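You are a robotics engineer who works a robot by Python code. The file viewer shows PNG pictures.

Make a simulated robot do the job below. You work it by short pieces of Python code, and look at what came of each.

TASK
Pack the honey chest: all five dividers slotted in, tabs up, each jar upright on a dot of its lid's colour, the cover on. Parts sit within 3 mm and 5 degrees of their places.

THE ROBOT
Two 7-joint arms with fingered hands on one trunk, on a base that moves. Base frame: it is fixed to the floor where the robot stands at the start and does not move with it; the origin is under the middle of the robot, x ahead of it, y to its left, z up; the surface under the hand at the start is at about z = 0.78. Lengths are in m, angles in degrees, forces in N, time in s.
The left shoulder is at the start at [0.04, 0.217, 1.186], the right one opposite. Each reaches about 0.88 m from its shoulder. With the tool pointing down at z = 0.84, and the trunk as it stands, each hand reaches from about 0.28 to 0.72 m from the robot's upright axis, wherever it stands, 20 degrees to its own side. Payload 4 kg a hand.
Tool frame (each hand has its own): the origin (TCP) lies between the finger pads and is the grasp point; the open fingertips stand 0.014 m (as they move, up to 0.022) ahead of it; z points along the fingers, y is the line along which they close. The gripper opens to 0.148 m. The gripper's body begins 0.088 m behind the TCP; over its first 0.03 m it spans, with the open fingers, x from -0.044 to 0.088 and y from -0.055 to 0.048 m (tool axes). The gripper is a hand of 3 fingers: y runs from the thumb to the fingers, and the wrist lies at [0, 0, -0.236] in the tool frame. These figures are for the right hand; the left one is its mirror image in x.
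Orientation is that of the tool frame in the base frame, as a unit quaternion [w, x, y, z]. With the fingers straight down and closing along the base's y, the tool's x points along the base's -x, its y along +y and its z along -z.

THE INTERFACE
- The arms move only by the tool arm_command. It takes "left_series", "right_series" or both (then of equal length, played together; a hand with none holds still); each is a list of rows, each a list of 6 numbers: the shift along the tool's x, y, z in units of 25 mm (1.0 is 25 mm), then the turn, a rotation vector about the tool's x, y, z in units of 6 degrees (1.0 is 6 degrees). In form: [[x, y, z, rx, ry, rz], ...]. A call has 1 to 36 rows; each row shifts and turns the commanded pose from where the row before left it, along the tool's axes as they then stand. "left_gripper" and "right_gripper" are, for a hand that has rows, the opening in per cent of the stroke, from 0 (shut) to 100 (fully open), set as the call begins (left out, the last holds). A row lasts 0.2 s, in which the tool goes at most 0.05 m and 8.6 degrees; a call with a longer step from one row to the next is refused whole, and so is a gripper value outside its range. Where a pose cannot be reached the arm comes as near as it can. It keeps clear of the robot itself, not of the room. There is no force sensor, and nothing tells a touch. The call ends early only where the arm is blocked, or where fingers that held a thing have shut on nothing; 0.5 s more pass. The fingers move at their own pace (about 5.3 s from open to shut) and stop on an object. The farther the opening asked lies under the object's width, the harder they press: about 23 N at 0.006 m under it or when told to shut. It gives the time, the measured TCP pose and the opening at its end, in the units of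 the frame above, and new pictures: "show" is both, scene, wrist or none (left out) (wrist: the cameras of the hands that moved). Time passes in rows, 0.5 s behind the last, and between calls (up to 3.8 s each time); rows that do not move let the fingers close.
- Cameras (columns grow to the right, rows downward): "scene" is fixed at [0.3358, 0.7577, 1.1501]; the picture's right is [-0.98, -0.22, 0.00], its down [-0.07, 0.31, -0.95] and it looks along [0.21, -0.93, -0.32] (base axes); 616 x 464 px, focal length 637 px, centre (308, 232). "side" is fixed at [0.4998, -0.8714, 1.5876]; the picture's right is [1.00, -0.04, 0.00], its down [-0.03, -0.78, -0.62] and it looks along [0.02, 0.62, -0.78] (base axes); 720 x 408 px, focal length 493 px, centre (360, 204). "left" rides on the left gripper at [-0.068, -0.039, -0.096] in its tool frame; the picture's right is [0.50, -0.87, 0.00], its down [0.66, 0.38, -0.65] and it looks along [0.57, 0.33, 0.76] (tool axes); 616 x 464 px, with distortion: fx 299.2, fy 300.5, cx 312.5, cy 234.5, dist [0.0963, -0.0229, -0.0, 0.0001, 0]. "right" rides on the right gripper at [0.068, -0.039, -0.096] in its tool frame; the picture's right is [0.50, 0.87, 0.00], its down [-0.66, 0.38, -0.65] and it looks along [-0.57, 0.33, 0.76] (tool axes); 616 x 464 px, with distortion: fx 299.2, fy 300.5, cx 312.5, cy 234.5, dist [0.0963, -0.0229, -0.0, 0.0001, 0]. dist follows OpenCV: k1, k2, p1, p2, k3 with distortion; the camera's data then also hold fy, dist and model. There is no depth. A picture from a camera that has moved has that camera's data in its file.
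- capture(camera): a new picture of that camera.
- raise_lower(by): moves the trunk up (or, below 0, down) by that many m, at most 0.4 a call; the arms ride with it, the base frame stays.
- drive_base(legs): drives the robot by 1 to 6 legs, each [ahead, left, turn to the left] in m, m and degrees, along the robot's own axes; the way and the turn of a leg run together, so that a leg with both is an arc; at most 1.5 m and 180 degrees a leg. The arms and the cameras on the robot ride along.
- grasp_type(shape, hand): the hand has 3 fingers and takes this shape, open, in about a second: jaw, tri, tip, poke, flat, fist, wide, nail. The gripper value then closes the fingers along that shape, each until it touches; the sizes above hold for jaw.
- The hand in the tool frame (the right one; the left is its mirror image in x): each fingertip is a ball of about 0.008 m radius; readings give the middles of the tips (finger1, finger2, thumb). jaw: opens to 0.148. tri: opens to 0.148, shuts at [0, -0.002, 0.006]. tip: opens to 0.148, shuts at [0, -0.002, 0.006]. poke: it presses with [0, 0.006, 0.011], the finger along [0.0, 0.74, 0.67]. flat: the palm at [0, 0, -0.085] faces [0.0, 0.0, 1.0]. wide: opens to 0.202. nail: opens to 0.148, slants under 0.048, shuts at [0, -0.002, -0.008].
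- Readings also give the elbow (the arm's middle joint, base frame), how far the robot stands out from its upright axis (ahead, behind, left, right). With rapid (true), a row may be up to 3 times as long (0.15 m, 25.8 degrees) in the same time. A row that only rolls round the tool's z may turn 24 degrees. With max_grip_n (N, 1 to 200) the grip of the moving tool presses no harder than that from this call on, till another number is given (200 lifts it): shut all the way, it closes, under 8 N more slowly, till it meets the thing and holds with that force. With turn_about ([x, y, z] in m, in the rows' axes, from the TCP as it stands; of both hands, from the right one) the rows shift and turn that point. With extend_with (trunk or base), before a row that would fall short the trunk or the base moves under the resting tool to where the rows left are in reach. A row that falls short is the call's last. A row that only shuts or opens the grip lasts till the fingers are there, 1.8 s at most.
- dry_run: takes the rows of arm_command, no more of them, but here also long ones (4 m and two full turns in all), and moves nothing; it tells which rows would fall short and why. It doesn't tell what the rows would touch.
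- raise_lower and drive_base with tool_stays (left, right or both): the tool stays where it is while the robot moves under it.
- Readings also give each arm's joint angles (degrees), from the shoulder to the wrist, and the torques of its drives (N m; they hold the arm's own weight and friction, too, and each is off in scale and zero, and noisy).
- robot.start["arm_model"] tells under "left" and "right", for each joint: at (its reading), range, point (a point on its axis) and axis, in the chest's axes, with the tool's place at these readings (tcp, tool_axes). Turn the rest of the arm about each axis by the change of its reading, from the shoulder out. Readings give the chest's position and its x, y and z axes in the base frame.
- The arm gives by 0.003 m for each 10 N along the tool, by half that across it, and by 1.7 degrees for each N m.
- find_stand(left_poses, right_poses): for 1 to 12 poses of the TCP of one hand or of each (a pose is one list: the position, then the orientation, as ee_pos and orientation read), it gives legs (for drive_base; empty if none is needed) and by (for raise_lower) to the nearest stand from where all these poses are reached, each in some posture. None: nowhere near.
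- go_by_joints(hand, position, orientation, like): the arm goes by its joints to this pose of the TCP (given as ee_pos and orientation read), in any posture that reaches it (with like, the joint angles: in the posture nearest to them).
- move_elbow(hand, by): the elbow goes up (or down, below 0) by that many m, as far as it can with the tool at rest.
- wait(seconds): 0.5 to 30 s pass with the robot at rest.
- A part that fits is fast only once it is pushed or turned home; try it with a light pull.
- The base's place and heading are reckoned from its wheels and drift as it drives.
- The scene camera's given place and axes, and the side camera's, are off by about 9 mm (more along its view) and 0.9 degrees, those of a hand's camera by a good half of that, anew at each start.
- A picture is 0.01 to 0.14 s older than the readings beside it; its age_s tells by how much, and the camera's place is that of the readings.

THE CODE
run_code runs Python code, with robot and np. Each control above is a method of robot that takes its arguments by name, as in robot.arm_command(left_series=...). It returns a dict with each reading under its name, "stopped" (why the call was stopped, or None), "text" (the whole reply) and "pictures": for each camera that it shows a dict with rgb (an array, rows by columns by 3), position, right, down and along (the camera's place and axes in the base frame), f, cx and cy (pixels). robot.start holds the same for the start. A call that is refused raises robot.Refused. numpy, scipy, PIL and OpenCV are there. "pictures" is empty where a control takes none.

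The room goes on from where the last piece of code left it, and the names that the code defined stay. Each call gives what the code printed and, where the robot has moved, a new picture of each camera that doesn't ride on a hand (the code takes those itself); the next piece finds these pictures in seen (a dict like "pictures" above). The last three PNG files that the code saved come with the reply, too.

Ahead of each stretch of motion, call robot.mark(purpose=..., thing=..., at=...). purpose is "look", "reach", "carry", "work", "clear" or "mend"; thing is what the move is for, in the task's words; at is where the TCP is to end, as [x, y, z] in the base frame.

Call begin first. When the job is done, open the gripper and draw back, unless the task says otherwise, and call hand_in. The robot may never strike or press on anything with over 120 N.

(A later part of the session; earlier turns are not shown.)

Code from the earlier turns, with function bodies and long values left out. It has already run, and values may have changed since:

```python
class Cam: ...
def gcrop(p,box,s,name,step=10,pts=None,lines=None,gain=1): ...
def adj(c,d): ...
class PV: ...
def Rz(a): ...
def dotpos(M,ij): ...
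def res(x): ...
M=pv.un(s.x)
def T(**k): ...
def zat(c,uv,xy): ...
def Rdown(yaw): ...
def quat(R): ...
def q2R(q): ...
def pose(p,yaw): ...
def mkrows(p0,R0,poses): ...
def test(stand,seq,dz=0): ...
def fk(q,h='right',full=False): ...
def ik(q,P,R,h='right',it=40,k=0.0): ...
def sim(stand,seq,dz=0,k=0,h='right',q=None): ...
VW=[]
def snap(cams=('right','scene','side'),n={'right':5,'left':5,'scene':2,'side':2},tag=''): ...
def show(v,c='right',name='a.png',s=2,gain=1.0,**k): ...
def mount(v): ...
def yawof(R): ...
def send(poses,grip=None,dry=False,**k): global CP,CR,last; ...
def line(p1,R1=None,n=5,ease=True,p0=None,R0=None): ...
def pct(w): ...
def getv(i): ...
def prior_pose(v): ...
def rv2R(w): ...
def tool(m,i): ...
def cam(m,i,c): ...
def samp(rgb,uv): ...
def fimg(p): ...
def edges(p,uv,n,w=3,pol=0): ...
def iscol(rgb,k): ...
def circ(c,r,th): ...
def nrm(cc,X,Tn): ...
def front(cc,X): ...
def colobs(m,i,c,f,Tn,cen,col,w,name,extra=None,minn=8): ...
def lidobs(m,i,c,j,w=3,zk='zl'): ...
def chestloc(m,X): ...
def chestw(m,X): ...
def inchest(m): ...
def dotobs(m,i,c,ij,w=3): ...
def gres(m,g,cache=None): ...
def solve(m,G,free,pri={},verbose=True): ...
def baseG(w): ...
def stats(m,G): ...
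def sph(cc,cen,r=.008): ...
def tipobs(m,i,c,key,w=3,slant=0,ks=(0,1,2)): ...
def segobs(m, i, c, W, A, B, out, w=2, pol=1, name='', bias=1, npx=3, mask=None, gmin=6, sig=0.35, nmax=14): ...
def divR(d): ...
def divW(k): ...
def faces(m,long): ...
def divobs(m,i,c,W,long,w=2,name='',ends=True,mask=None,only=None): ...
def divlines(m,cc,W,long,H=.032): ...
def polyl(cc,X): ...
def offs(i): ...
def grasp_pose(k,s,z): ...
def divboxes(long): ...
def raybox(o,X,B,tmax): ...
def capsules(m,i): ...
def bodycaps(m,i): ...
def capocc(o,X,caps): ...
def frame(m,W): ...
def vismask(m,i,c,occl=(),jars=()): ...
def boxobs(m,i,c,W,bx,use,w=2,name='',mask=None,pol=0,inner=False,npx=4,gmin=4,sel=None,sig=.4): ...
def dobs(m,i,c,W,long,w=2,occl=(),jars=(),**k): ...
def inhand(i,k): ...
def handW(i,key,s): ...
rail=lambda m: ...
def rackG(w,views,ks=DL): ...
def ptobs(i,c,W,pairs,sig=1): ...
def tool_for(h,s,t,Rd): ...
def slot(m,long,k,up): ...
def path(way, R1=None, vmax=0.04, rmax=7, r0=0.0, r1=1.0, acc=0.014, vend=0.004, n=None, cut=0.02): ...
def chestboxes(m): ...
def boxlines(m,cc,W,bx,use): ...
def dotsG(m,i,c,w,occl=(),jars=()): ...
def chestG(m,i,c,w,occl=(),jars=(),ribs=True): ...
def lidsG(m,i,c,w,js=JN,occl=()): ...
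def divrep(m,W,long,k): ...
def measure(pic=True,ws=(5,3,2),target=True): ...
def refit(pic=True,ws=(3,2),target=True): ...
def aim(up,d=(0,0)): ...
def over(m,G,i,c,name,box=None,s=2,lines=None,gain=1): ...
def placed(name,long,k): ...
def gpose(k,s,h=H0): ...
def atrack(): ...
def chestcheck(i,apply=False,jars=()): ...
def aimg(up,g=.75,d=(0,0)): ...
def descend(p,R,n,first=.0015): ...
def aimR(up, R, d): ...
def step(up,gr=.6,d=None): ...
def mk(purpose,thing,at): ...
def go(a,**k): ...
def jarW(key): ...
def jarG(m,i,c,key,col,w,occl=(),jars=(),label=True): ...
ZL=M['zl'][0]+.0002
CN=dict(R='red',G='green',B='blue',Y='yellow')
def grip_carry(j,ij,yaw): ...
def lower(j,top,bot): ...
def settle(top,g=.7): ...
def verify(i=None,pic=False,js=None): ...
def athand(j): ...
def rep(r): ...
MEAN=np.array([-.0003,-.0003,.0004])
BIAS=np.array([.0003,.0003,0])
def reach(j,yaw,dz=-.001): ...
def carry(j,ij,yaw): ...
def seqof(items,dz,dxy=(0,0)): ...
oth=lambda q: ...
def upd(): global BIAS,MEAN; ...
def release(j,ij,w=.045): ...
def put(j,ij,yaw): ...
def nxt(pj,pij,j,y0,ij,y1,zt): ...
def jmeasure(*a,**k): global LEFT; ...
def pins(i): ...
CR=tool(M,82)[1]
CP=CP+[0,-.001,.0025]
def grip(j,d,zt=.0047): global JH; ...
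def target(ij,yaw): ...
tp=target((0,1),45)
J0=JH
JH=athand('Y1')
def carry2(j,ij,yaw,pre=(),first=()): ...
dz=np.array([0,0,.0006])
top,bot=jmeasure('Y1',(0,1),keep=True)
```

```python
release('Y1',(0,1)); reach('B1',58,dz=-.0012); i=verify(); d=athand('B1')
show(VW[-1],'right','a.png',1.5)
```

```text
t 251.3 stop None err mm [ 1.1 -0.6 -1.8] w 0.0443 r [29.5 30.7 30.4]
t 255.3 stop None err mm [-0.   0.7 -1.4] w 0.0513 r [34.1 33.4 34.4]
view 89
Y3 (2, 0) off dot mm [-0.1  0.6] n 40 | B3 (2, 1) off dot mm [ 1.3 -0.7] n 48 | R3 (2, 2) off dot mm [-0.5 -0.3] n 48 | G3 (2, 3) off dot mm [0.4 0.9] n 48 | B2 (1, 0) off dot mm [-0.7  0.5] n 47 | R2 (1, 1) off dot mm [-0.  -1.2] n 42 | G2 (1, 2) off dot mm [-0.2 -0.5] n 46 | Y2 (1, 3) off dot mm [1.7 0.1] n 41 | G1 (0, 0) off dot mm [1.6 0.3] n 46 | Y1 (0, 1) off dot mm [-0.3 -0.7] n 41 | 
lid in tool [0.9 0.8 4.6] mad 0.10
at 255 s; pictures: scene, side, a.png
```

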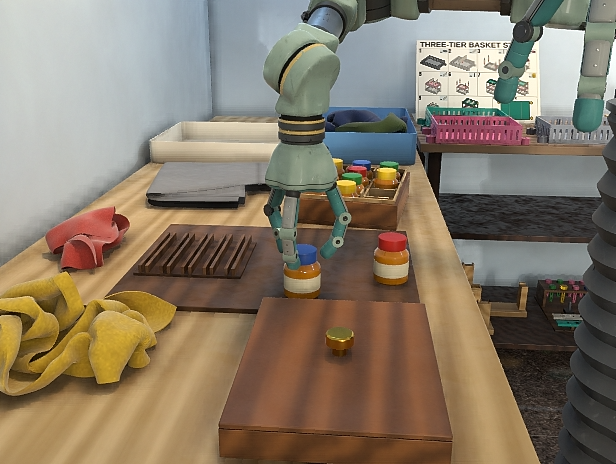

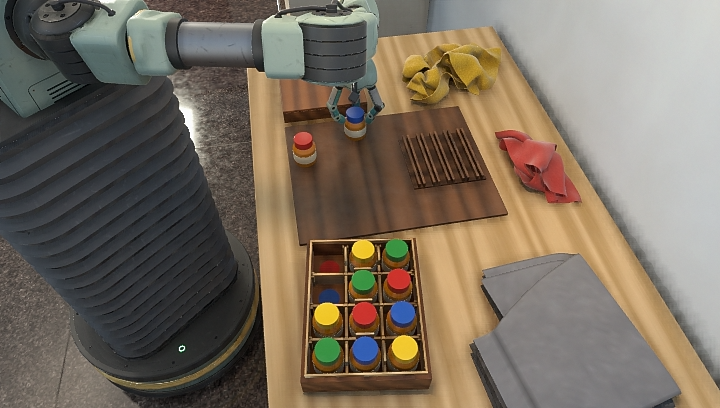

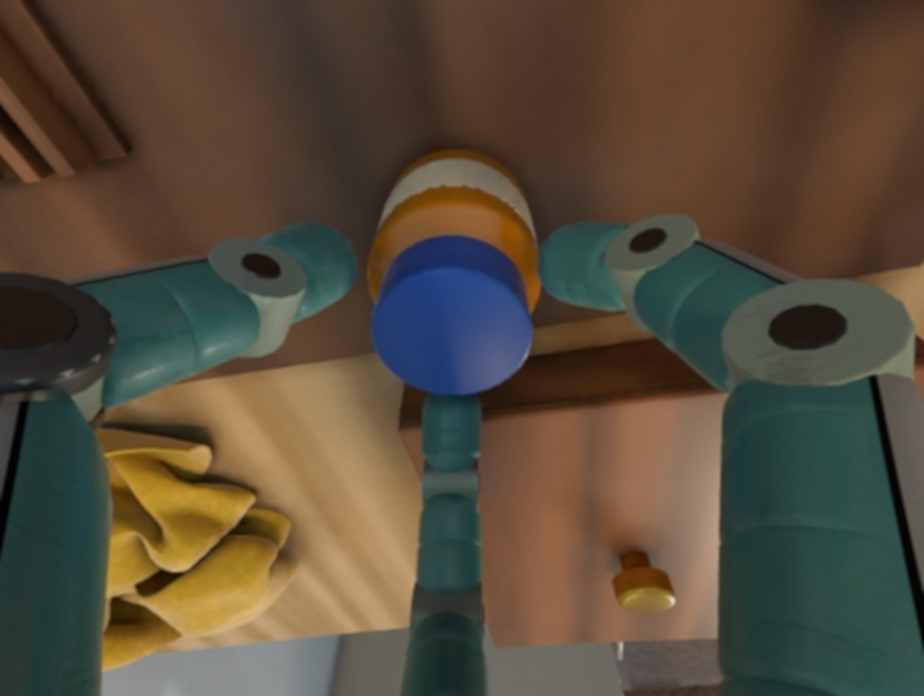

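```python
grip('B1',d); upd()
carry2('B1',(0,2),45,pre=[CP+[0,0,.02]]); top,bot=jmeasure('B1',(0,2),pic=True)
```

```text
t 257.9 stop None err mm [ 0.9  0.5 -2.6] w 0.0346 r [25.9 23.7 22.4]
view 90
lid in tool [0.7 1.3 4.2] mad 0.17
joint gap 3.9 knuckle gap 3.6  jy -1.0 ky -0.5
t 263.1 stop None err mm [-0.3 -1.3 -2.1] w 0.035 r [25.9 23.7 22.4]
view 91
B1 (0, 2) lid [-0.2 -0.2 61.7] base [ 0.1 -0.1 61.7] tilt [ 0.  -0.3] in hand [0.7 1.3 4.1] offs [-0.2 -1.3 -1.4] v [-0.1 -0.2  0.1] mad 0.30 0.17
at 263 s; pictures: scene, side, a.png
```

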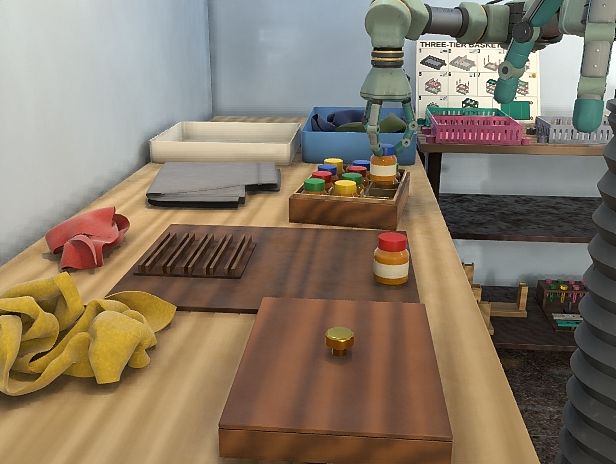

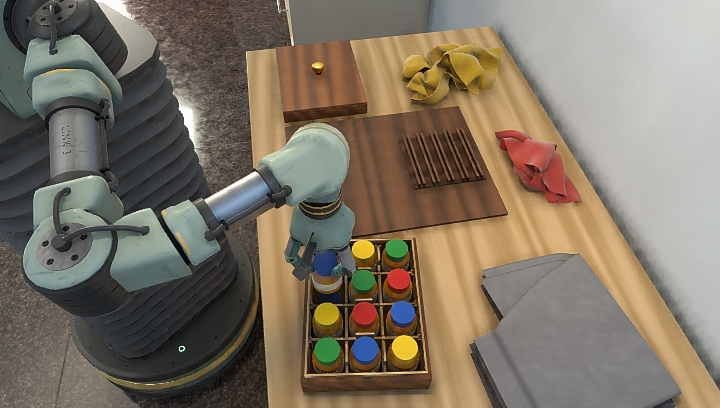

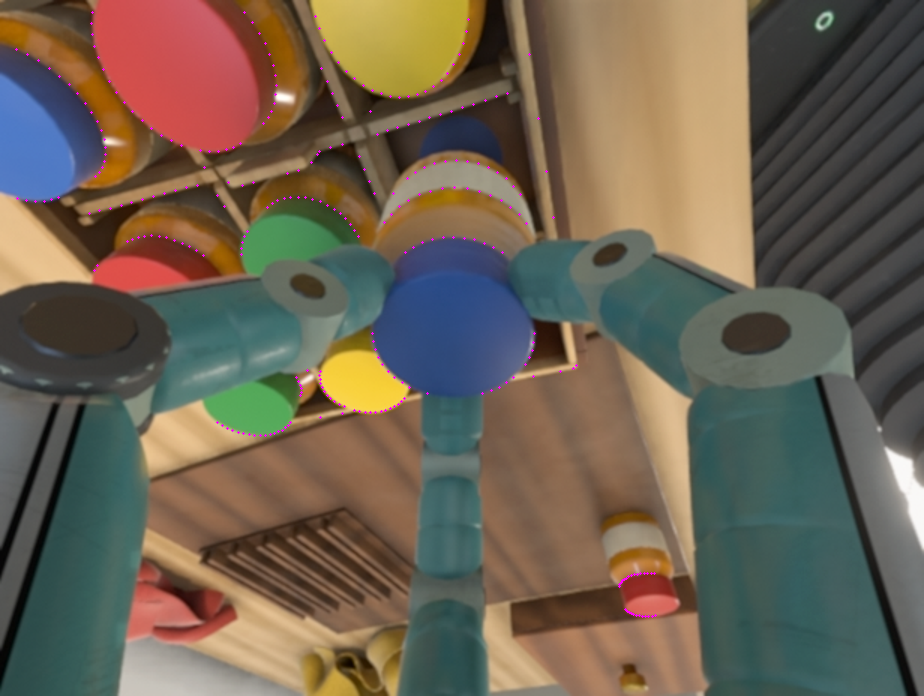

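```python
upd(); lower('B1',top-dz,bot-dz); top,bot=jmeasure('B1',(0,2),keep=True)
```

```text
t 265.0 stop None err mm [-0.1 -0.9 -1.4] w 0.035 r [25.9 23.7 22.4]
view 92
B1 (0, 2) lid [-0.2  0.1  1.7] base [ 0.  -0.   1.7] tilt [-0.1 -0.2] in hand [0.7 1.2 3.8] offs [-0.4 -1.2 -1.1] v [ 0.  -0.7  0.9] mad 0.37 0.29
at 265 s; pictures: scene, side, a.png
```

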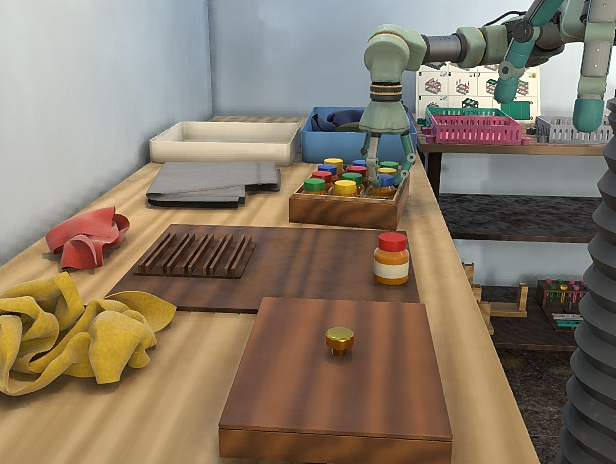

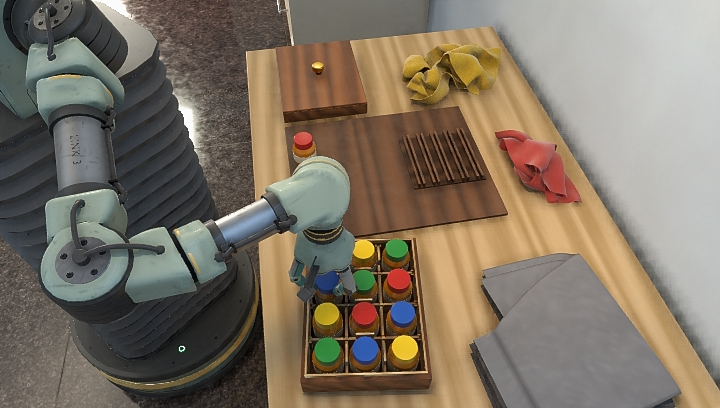

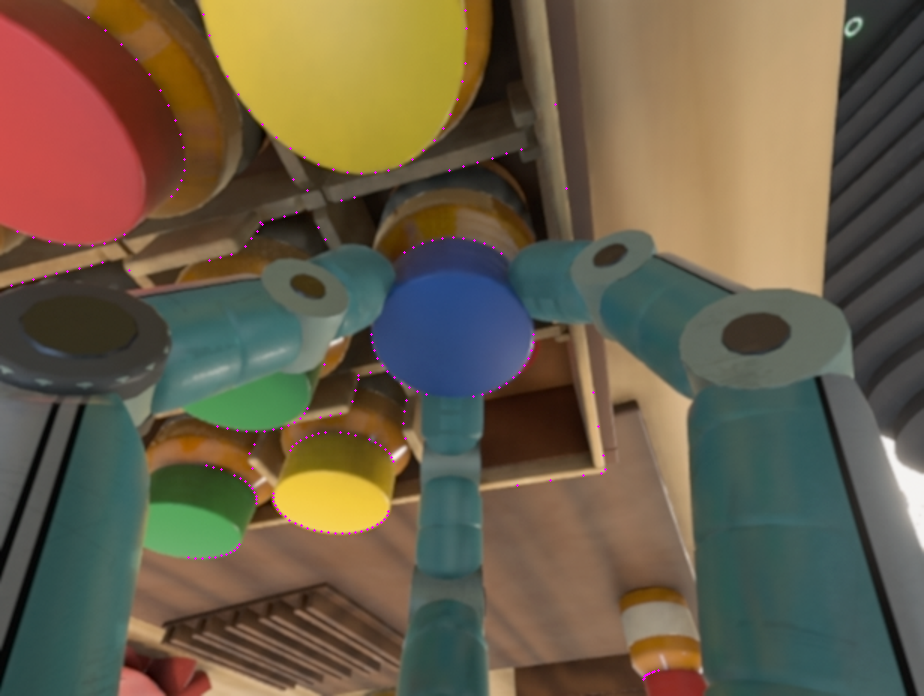

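```python
release('B1',(0,2)); reach('R1',55,dz=-.0008); i=verify(); d=athand('R1')
show(VW[-1],'right','a.png',1.5)
```

```text
t 266.2 stop None err mm [ 0.   0.3 -1.9] w 0.0443 r [29.7 29.7 28.2]
t 269.7 stop None err mm [-0.3 -0.   0.1] w 0.0506 r [33.4 32.8 32.6]
view 93
Y3 (2, 0) off dot mm [-0.   0.6] n 40 | B3 (2, 1) off dot mm [ 1.4 -0.9] n 48 | R3 (2, 2) off dot mm [-0.5 -0.3] n 48 | G3 (2, 3) off dot mm [0.4 0.9] n 48 | B2 (1, 0) off dot mm [-0.9  0.5] n 47 | R2 (1, 1) off dot mm [ 0.3 -1.4] n 38 | G2 (1, 2) off dot mm [-0.3 -0.5] n 47 | Y2 (1, 3) off dot mm [1.6 0.1] n 47 | G1 (0, 0) off dot mm [1.6 0.3] n 46 | Y1 (0, 1) off dot mm [-0.2 -0.7] n 42 | B1 (0, 2) off dot mm [0.2 0.2] n 48 | 
lid in tool [0.2 0.3 7.1] mad 0.26
at 270 s; pictures: scene, side, a.png
```

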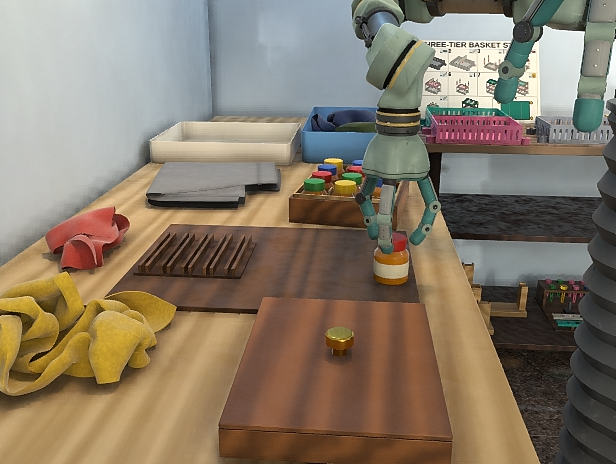

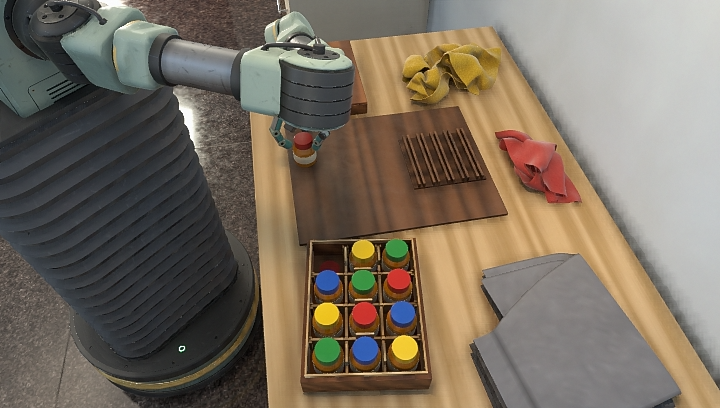

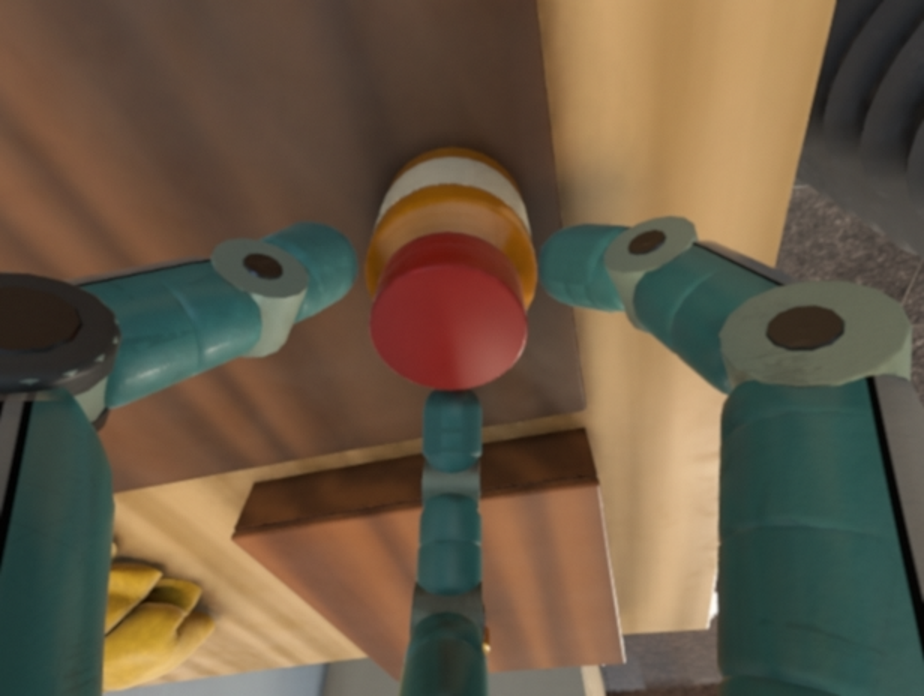

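```python
grip('R1',d,zt=.0055); upd()
carry2('R1',(0,3),37,pre=[CP+[0,0,.02]]); top,bot=jmeasure('R1',(0,3),pic=True)
```

```text
t 271.3 stop None err mm [ 0.2 -0.  -0.8] w 0.0348 r [22.9 25.9 24. ]
view 94
lid in tool [-0.9  0.9  4.8] mad 0.23
joint gap 1.1 knuckle gap 0.2  jy -0.4 ky -0.1
t 275.4 stop None err mm [ 1.2 -1.6 -2. ] w 0.0352 r [24.5 25.9 24. ]
view 95
R1 (0, 3) lid [ 1.  -1.  61.9] base [ 1.3 -1.7 61.9] tilt [-0.7 -0.3] in hand [-0.8  1.1  4.3] offs [ 0.5 -2.3 -1.6] v [-0.7 -0.8  0.6] mad 0.33 0.18
at 275 s; pictures: scene, side, a.png
```

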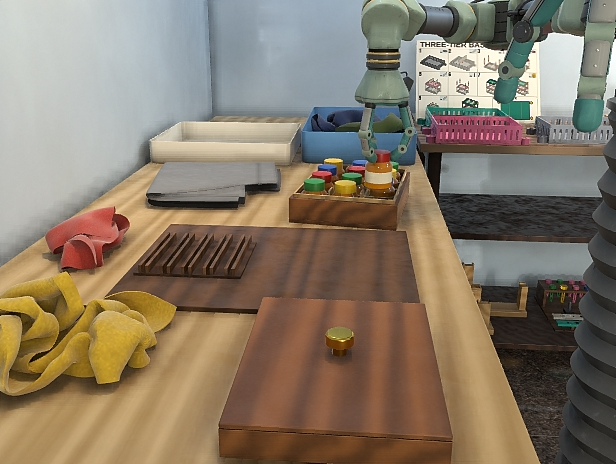

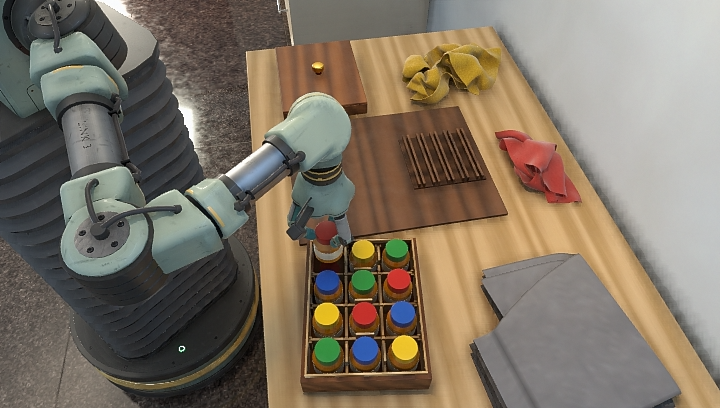

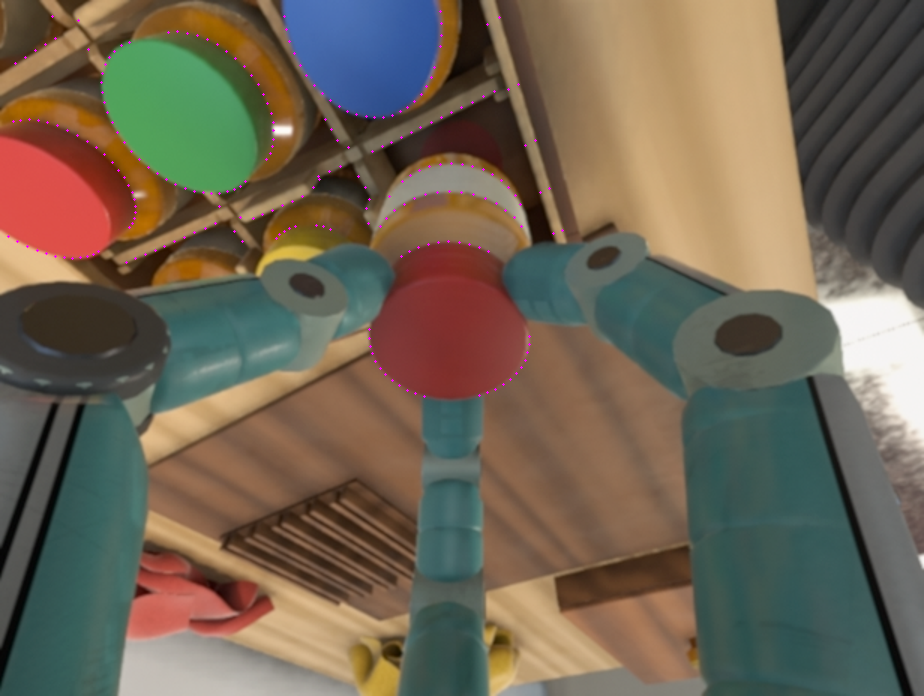

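```python
lower('R1',top,bot); top,bot=jmeasure('R1',(0,3),keep=True)
```

```text
t 277.1 stop None err mm [-0.8 -2.2 -2.8] w 0.0352 r [24.5 25.9 24. ]
view 96
R1 (0, 3) lid [-0.2 -0.7 -0.1] base [-0.  -0.9 -0.1] tilt [-0.2 -0.2] in hand [-0.9  0.7  4.1] offs [-0.7 -2.2 -2. ] v [ 0.9 -0.9  0.6] mad 0.26 0.18
at 277 s; pictures: scene, side, a.png
```

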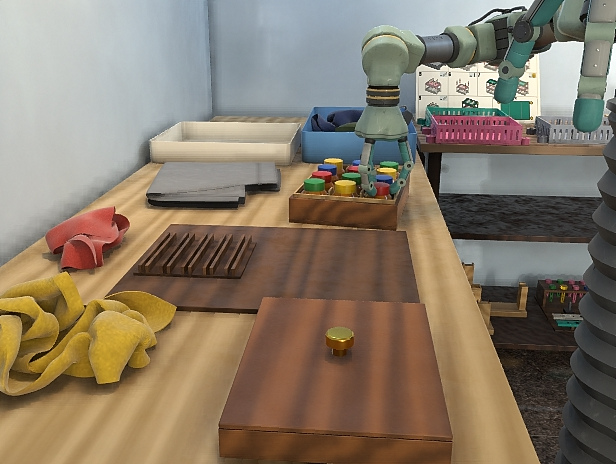

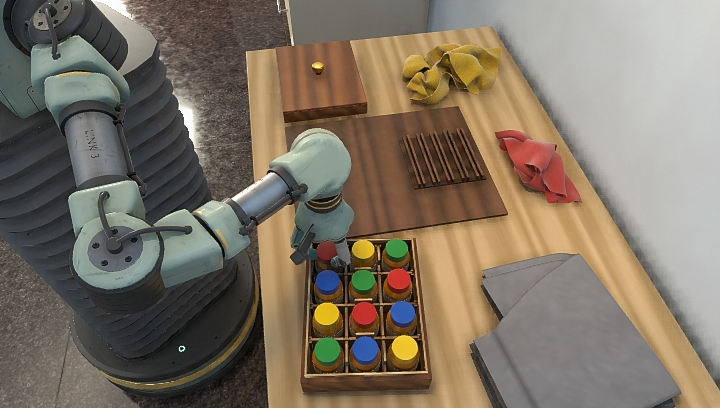

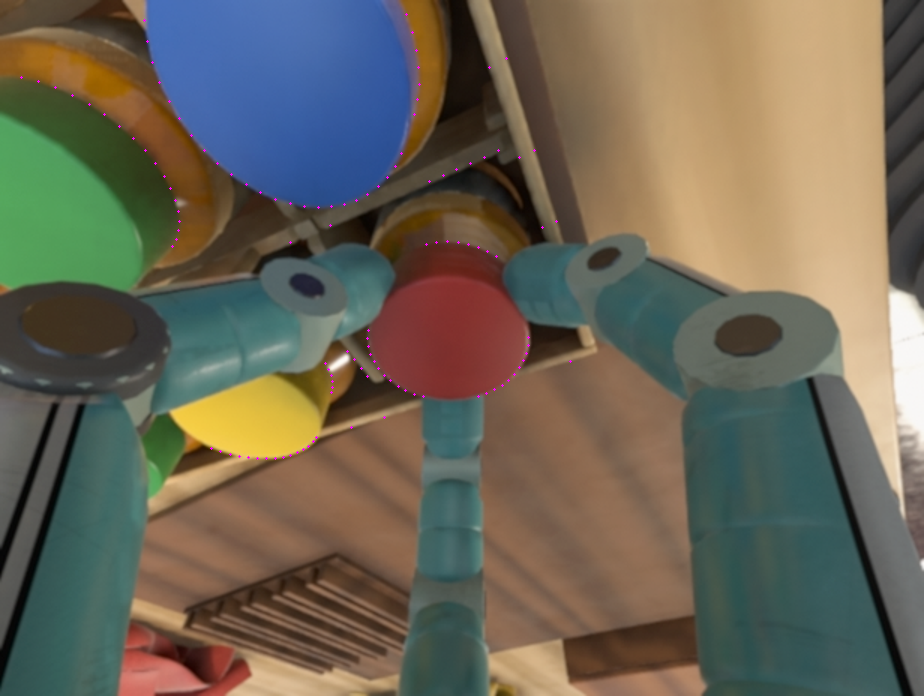

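```python
gcrop(VW[96]['scene'],(315,318,365,364),18,'a.png',10)
gcrop(VW[89]['right'],(395,355,465,420),14,'b.png',10)
gcrop(VW[96]['scene'],(205,285,465,464),5,'c.png',20)
```

```text
at 277 s; pictures: a.png, b.png, c.png
```

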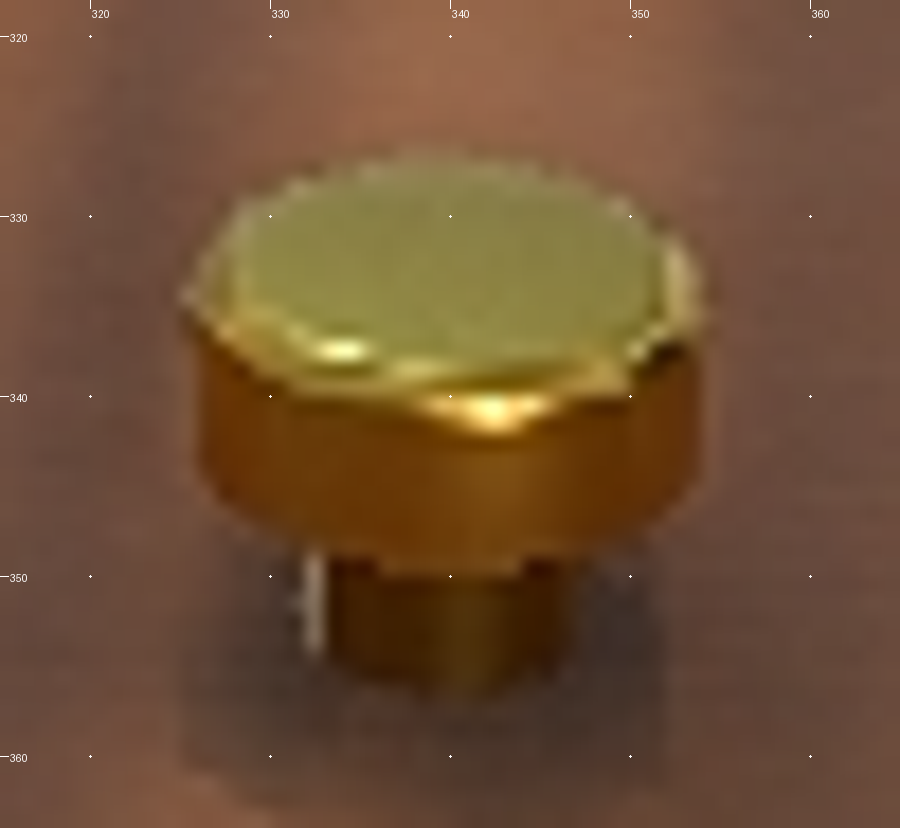

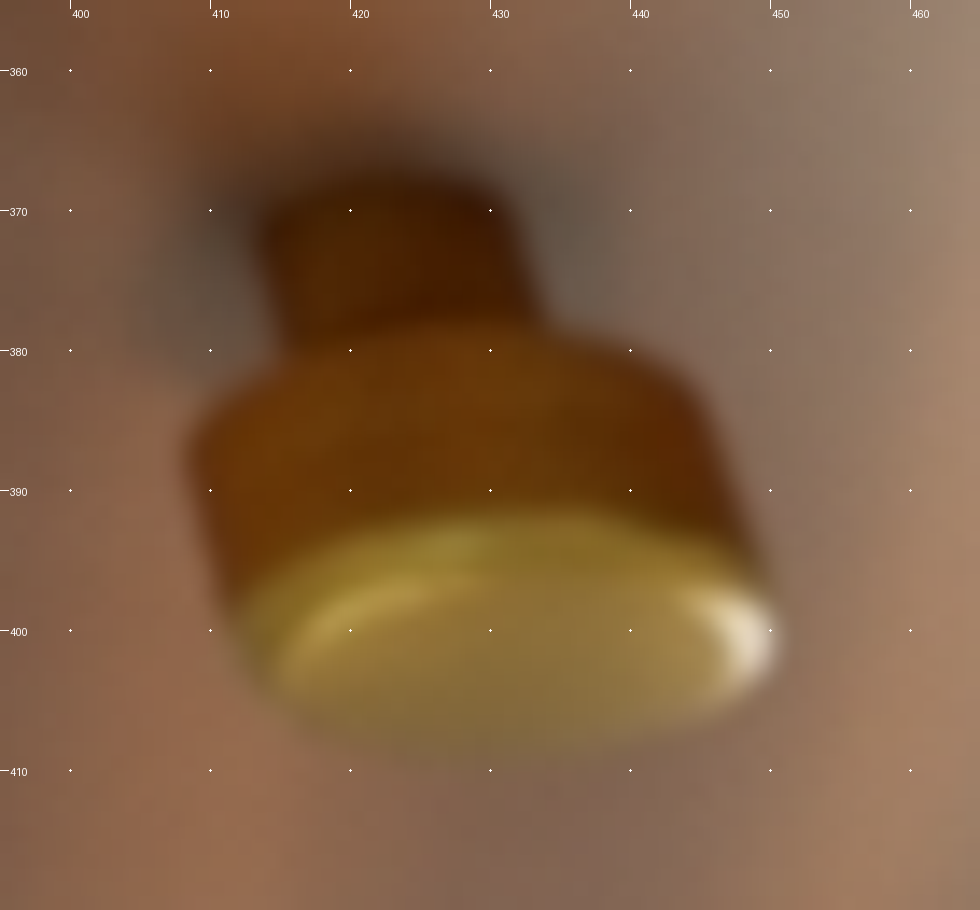

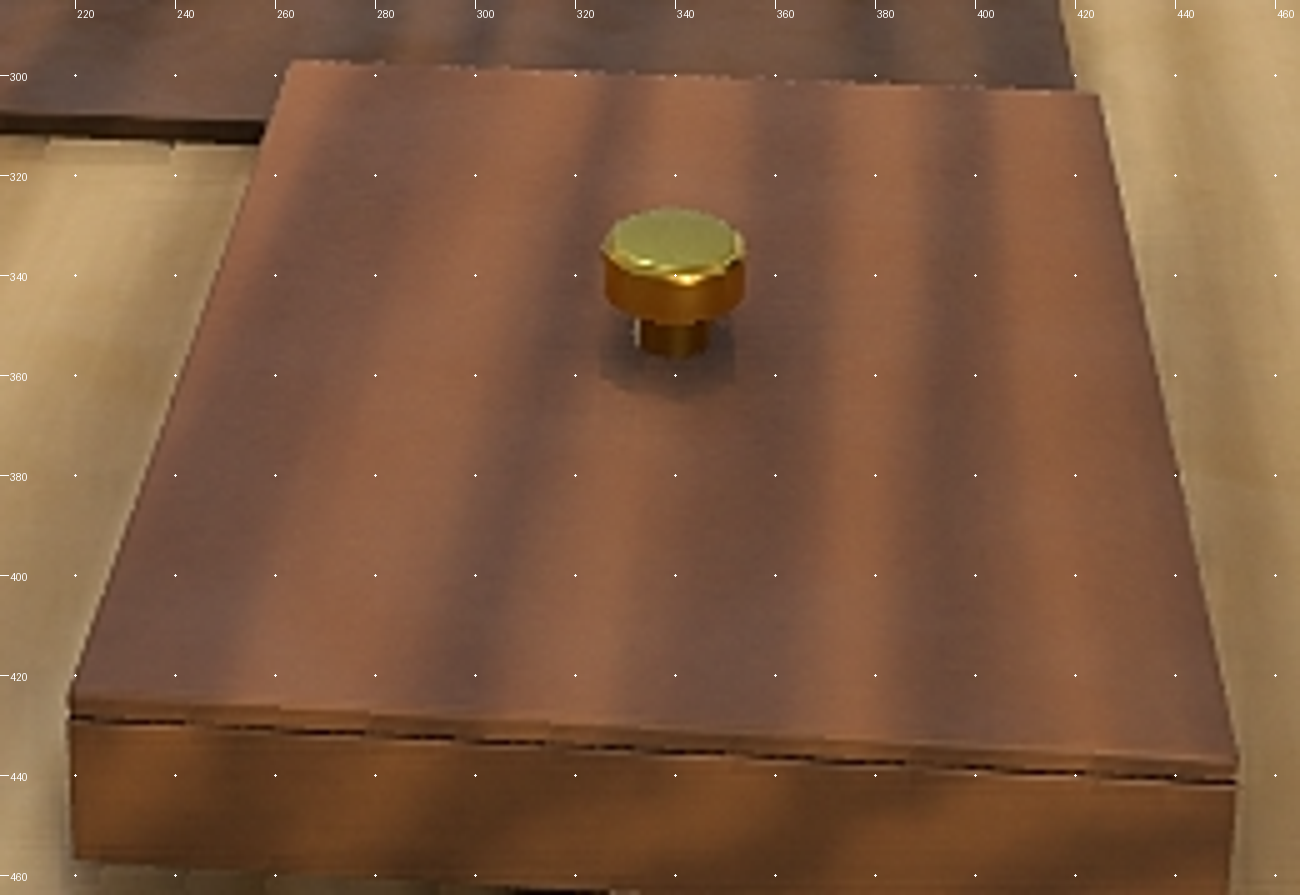

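```python
def covW(key):
    def W(m,X):
        q=m[key]; return np.array(X)@(rv2R(np.r_[q[4:6],0])@Rz(q[3])).T+q[:3]
    return W
def covboxes(m):
    hx,hy,h,b=m['cd']; return np.array([[[-hx,-hy,-h],[hx,hy,0]]]),b
M['cov']=np.array([.4275,.183,.818,np.radians(9.5),0,0]); M['cd']=np.array([.1005,.131,.034,.0005]); M['kn']=np.array([.014,.011,.0225,.007,.0015])
def knobG(m,i,c,key,w,stem=True,usemask=True):
    W=covW(key); cc=cam(m,i,c); p=getv(i)[c]; t,R=frame(m,W); o=(cc.t-t)@R; vm=vismask(m,i,c) if usemask else (lambda cc,X:np.ones(len(X),bool)); a0=np.arctan2(o[1],o[0]); G=[]
    def add(loc,Tn,N,name):
        f=lambda m:W(m,loc(m)); X=f(m); uv=cc.proj(X); n=nrm(cc,X,Tn@R.T); n*=np.sign(((cc.proj(X+1e-4*N@R.T)-uv)*n).sum(1))[:,None]
        ob,g=edges(p,uv,n,w); ok=(g>3)&front(cc,X)&vm(cc,X)
        if ok.sum()>1: G.append(dict(i=i,c=c,f=f,ok=ok,n=n[ok],o=ob[ok],name=name,bias=0,sig=.4*np.sqrt(max(1,ok.sum()/4))))
    near=a0+np.linspace(-1.2,1.2,9); far=near+np.pi; ez=np.array([0,0,1.])
    add(lambda m:circ(ez*m['kn'][1],m['kn'][0],near),circ(0,1,near+np.pi/2),circ(0,1,near)-ez,'kb')
    add(lambda m:circ(ez*m['kn'][2],m['kn'][0]-m['kn'][4],far),circ(0,1,far+np.pi/2),circ(0,1,far)+ez,'kt')
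    D=np.linalg.norm(o[:2])
    if D>.03:
        sa=a0+np.repeat([-1,1],3)*np.arccos(m['kn'][0]/D); zz=np.tile([.2,.45,.7],2)
        add(lambda m:circ(0,m['kn'][0],sa)+np.outer(m['kn'][1]+zz*(m['kn'][2]-m['kn'][1]),ez),np.tile(ez,(6,1)),circ(0,1,sa),'ks')
    if stem and o[2]/D<1.0: add(lambda m:circ(0,m['kn'][3],near),circ(0,1,near+np.pi/2),circ(0,1,near)-ez,'ksb')
    return G
def covG(m,i,c,key,w,occl=(),jars=(),inner=True,sel=None):
    return boxobs(m,i,c,covW(key),covboxes,[0],w,'cov',vismask(m,i,c,occl,jars),inner=inner,npx=6,sel=sel)
HV=[89,93,84,75,67,80]
pr={'cov':(M['cov'].copy(),np.array([.01,.01,.005,.05,.002,.002])),'cd':(M['cd'].copy(),np.array([.003,.003,.004,.0003])),'kn':(M['kn'].copy(),np.array([.002,.003,.003,.002,.0005]))}
m=dict(M)
for i in HV: m[f'v{i}']=m.get(f'v{i}',np.zeros(6)).copy()
for w in (6,4,2,2):
    G=[]
    for i,c in [(96,'scene'),(92,'side')]+[(i,'right') for i in HV]:
        ww=w if c=='right' else min(w,3)
        G+=covG(m,i,c,'cov',ww)+knobG(m,i,c,'cov',ww)
    for g in G: g['c0']=max(.6,w/4)
    solve(m,G,['cov','cd','kn']+[f'v{i}' for i in HV],pr,verbose=False)
sd=solve(m,G,['cov','cd','kn']+[f'v{i}' for i in HV],pr); stats(m,G)
over(m,G,96,'scene','a.png',(205,285,465,464),5); over(m,G,92,'side','b.png',(265,30,385,130),9); over(m,G,89,'right','c.png',(240,200,616,464),3.5)
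```

```text
cost 65.24795090771514 599
cov [ 0.4275  0.1837  0.818   0.1636 -0.001  -0.0008] ± [0.0001 0.0002 0.0002 0.001  0.0009 0.0012]
cd [0.1011 0.132  0.0357 0.0007] ± [0.0001 0.0003 0.0003 0.0003]
kn [0.0145 0.0121 0.0238 0.0074 0.001 ] ± [0.0001 0.0002 0.0002 0.0002 0.0003]
v89 [ 0.0005 -0.0005  0.0001  0.0001 -0.0001  0.0005] ± [0.0003 0.0004 0.0003 0.001  0.0012 0.0014]
v93 [ 0.0003 -0.0008  0.0003  0.0007 -0.0004 -0.0008] ± [0.0003 0.0004 0.0003 0.0009 0.0012 0.0014]
v84 [ 0.0004 -0.0007 -0.0004 -0.001  -0.0003 -0.0004] ± [0.0004 0.0006 0.0003 0.0009 0.0012 0.0013]
v75 [ 0.0006  0.0006  0.0005  0.001  -0.0001 -0.0015] ± [0.0003 0.0004 0.0003 0.001  0.0012 0.0013]
v67 [-0.0009 -0.0002 -0.     -0.0003  0.0002  0.0001] ± [0.0004 0.0007 0.0004 0.0012 0.0013 0.0013]
v80 [ 0.0002 -0.0012 -0.0006 -0.0016 -0.0005  0.0001] ± [0.0004 0.0005 0.0003 0.0009 0.0012 0.0014]
(96, 'scene') 100 mad 0.17
(92, 'side') 97 mad 0.21
(89, 'right') 53 mad 0.15
(93, 'right') 64 mad 0.14
(84, 'right') 61 mad 0.19
(75, 'right') 74 mad 0.15
(67, 'right') 35 mad 0.89
(80, 'right') 64 mad 0.11
at 277 s; pictures: a.png, b.png, c.png
```

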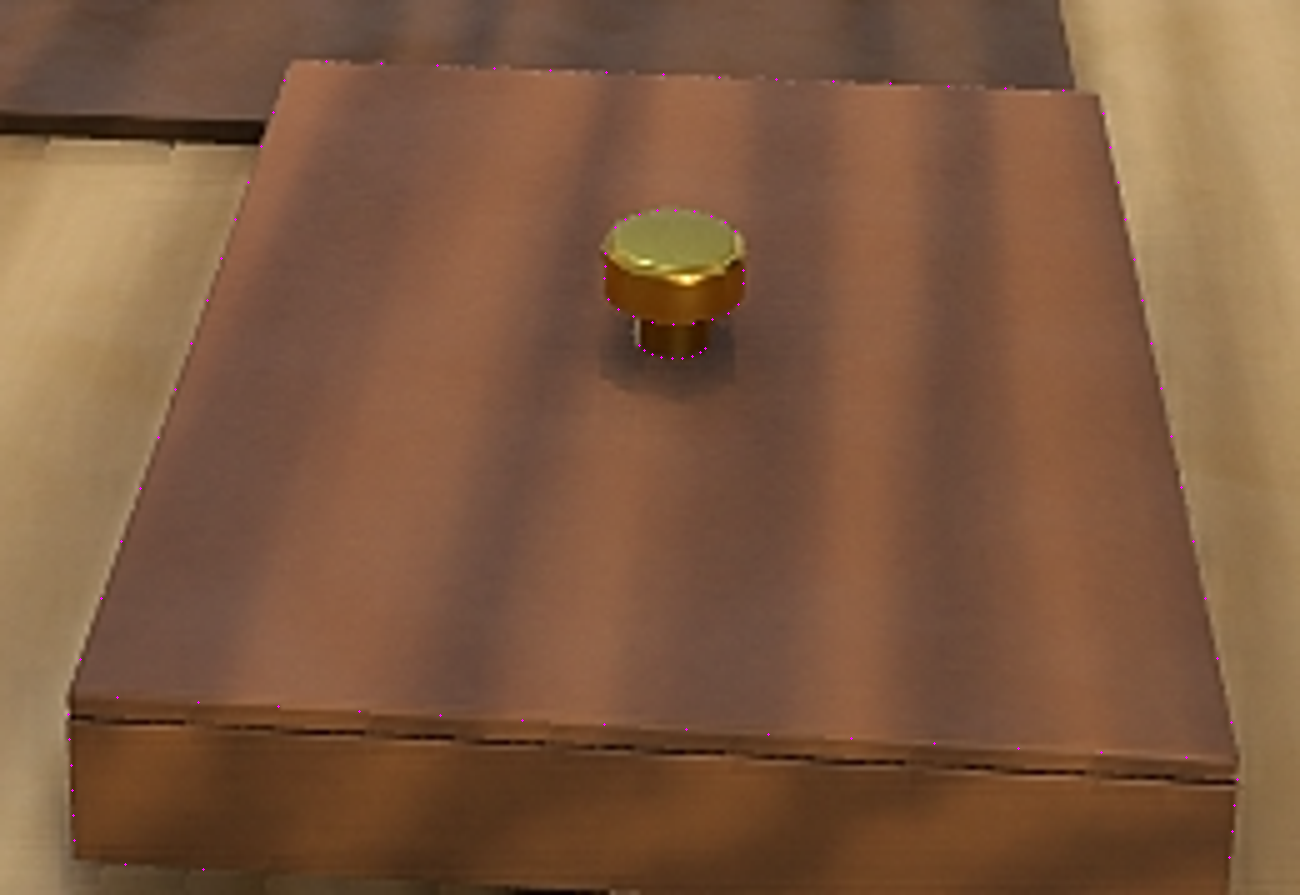

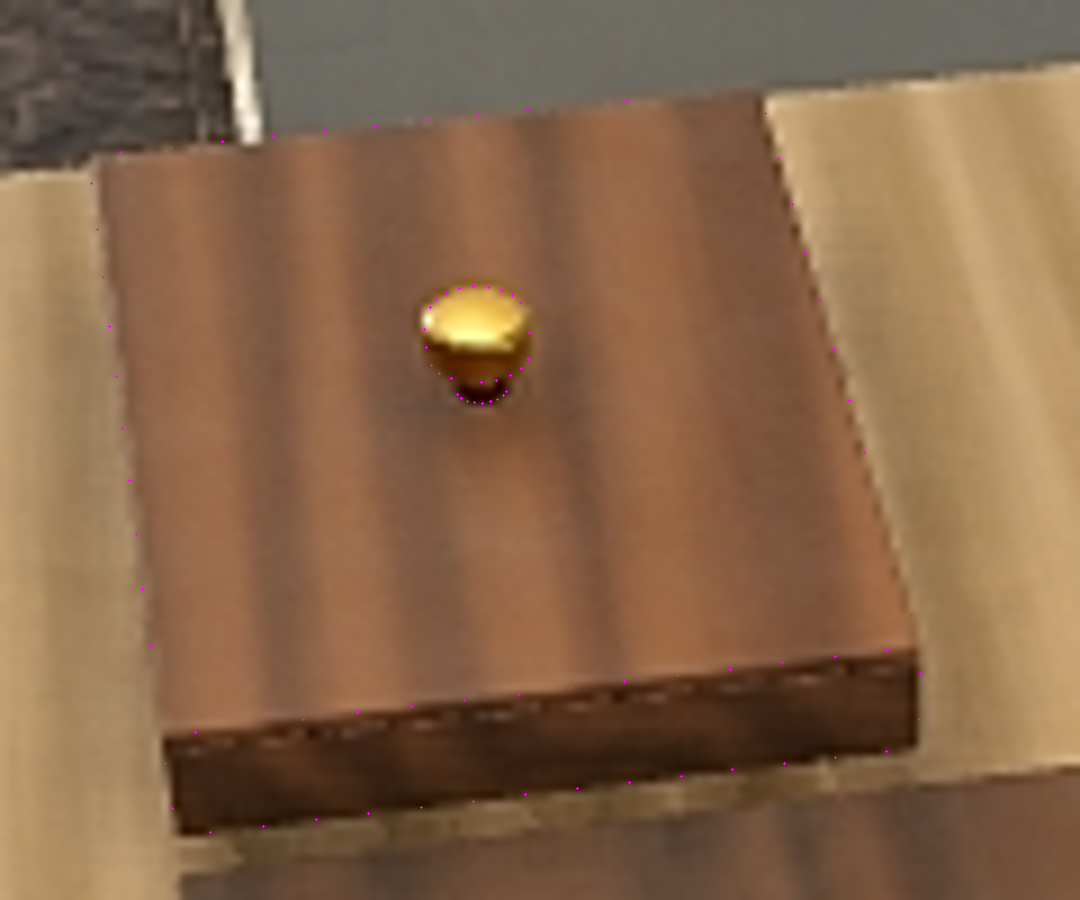

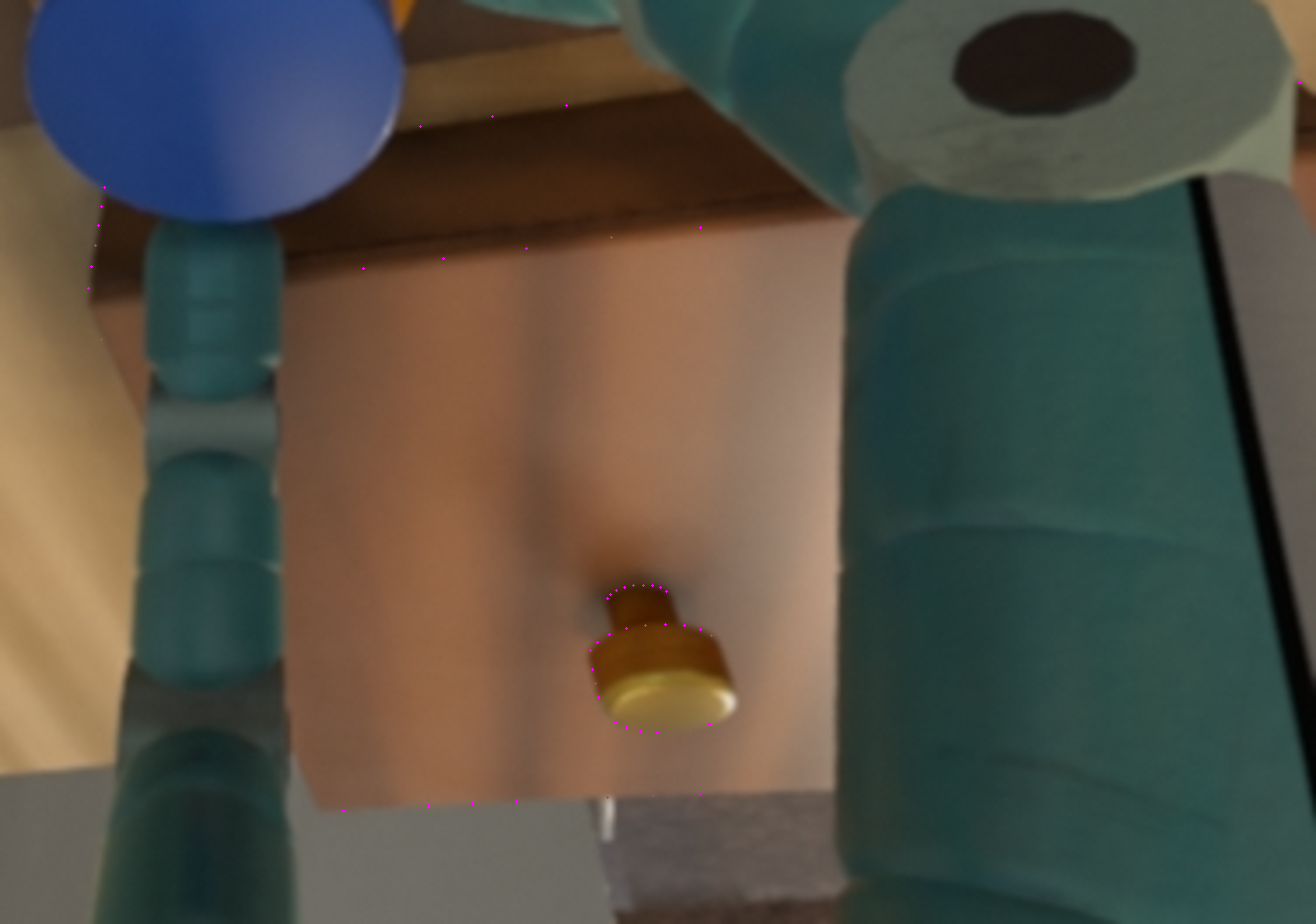

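```python
for k in ('cov','cd','kn'): M[k]=m[k].copy()
M['cov'][4:]=0; M['cov0']=M['cov'].copy()
upd(); gp=np.r_[M['cov'][:2],M['cov'][2]+.0162]-.7*MEAN; print(gp,MEAN)
a=path([np.r_[CP[:2],.905],np.r_[gp[:2],.895],gp+[0,0,.002]],Rdown(69),r0=.1,r1=.82,rmax=8,cut=.016)
r=robot.dry_run(right_series=mkrows(CP,CR,a)); print(len(a),r['text'])
if 'every row' in r['text']:
    release('R1',(0,3))
    mk('reach','cover',gp)
    a=path([np.r_[CP[:2],.905],np.r_[gp[:2],.895],gp+[0,0,.002]],Rdown(69),r0=.1,r1=.82,rmax=8,cut=.016)
    go(a); i=verify(pic=True); chestcheck(i,jars=oth(None)); show(VW[-1],'right','a.png',1.5)
```

```text
[0.4279 0.1851 0.8355] [-0.0007 -0.0021 -0.0018]
20 every row is in reach
right fingertips at the last pose, as now bent (base frame): [[0.41, 0.17, 0.832], [0.424, 0.21, 0.832], [0.451, 0.176, 0.832]]
t 278.4 stop None err mm [-0.6 -1.7 -2.3] w 0.0445 r [29.8 29.9 30.1]
t 282.9 stop None err mm [ 2.6  2.3 -2.1] w 0.0448 r [29.8 29.9 30.1]
view 97
Y3 (2, 0) off dot mm [-0.1  0.6] n 40 | B3 (2, 1) off dot mm [ 1.3 -0.7] n 48 | R3 (2, 2) off dot mm [-0.5 -0.3] n 48 | G3 (2, 3) off dot mm [0.4 0.9] n 48 | B2 (1, 0) off dot mm [-0.7  0.6] n 47 | R2 (1, 1) off dot mm [-0.2 -1.1] n 42 | G2 (1, 2) off dot mm [-0.3 -0.5] n 47 | Y2 (1, 3) off dot mm [ 1.7 -0.1] n 41 | G1 (0, 0) off dot mm [1.7 0.3] n 46 | Y1 (0, 1) off dot mm [-0.1 -0.7] n 43 | B1 (0, 2) off dot mm [0.4 0.1] n 48 | R1 (0, 3) off dot mm [ 0.3 -0.3] n 45 | 
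chest moved [-0.11  0.15] -0.01
at 283 s; pictures: scene, side, c.png, a.png
```

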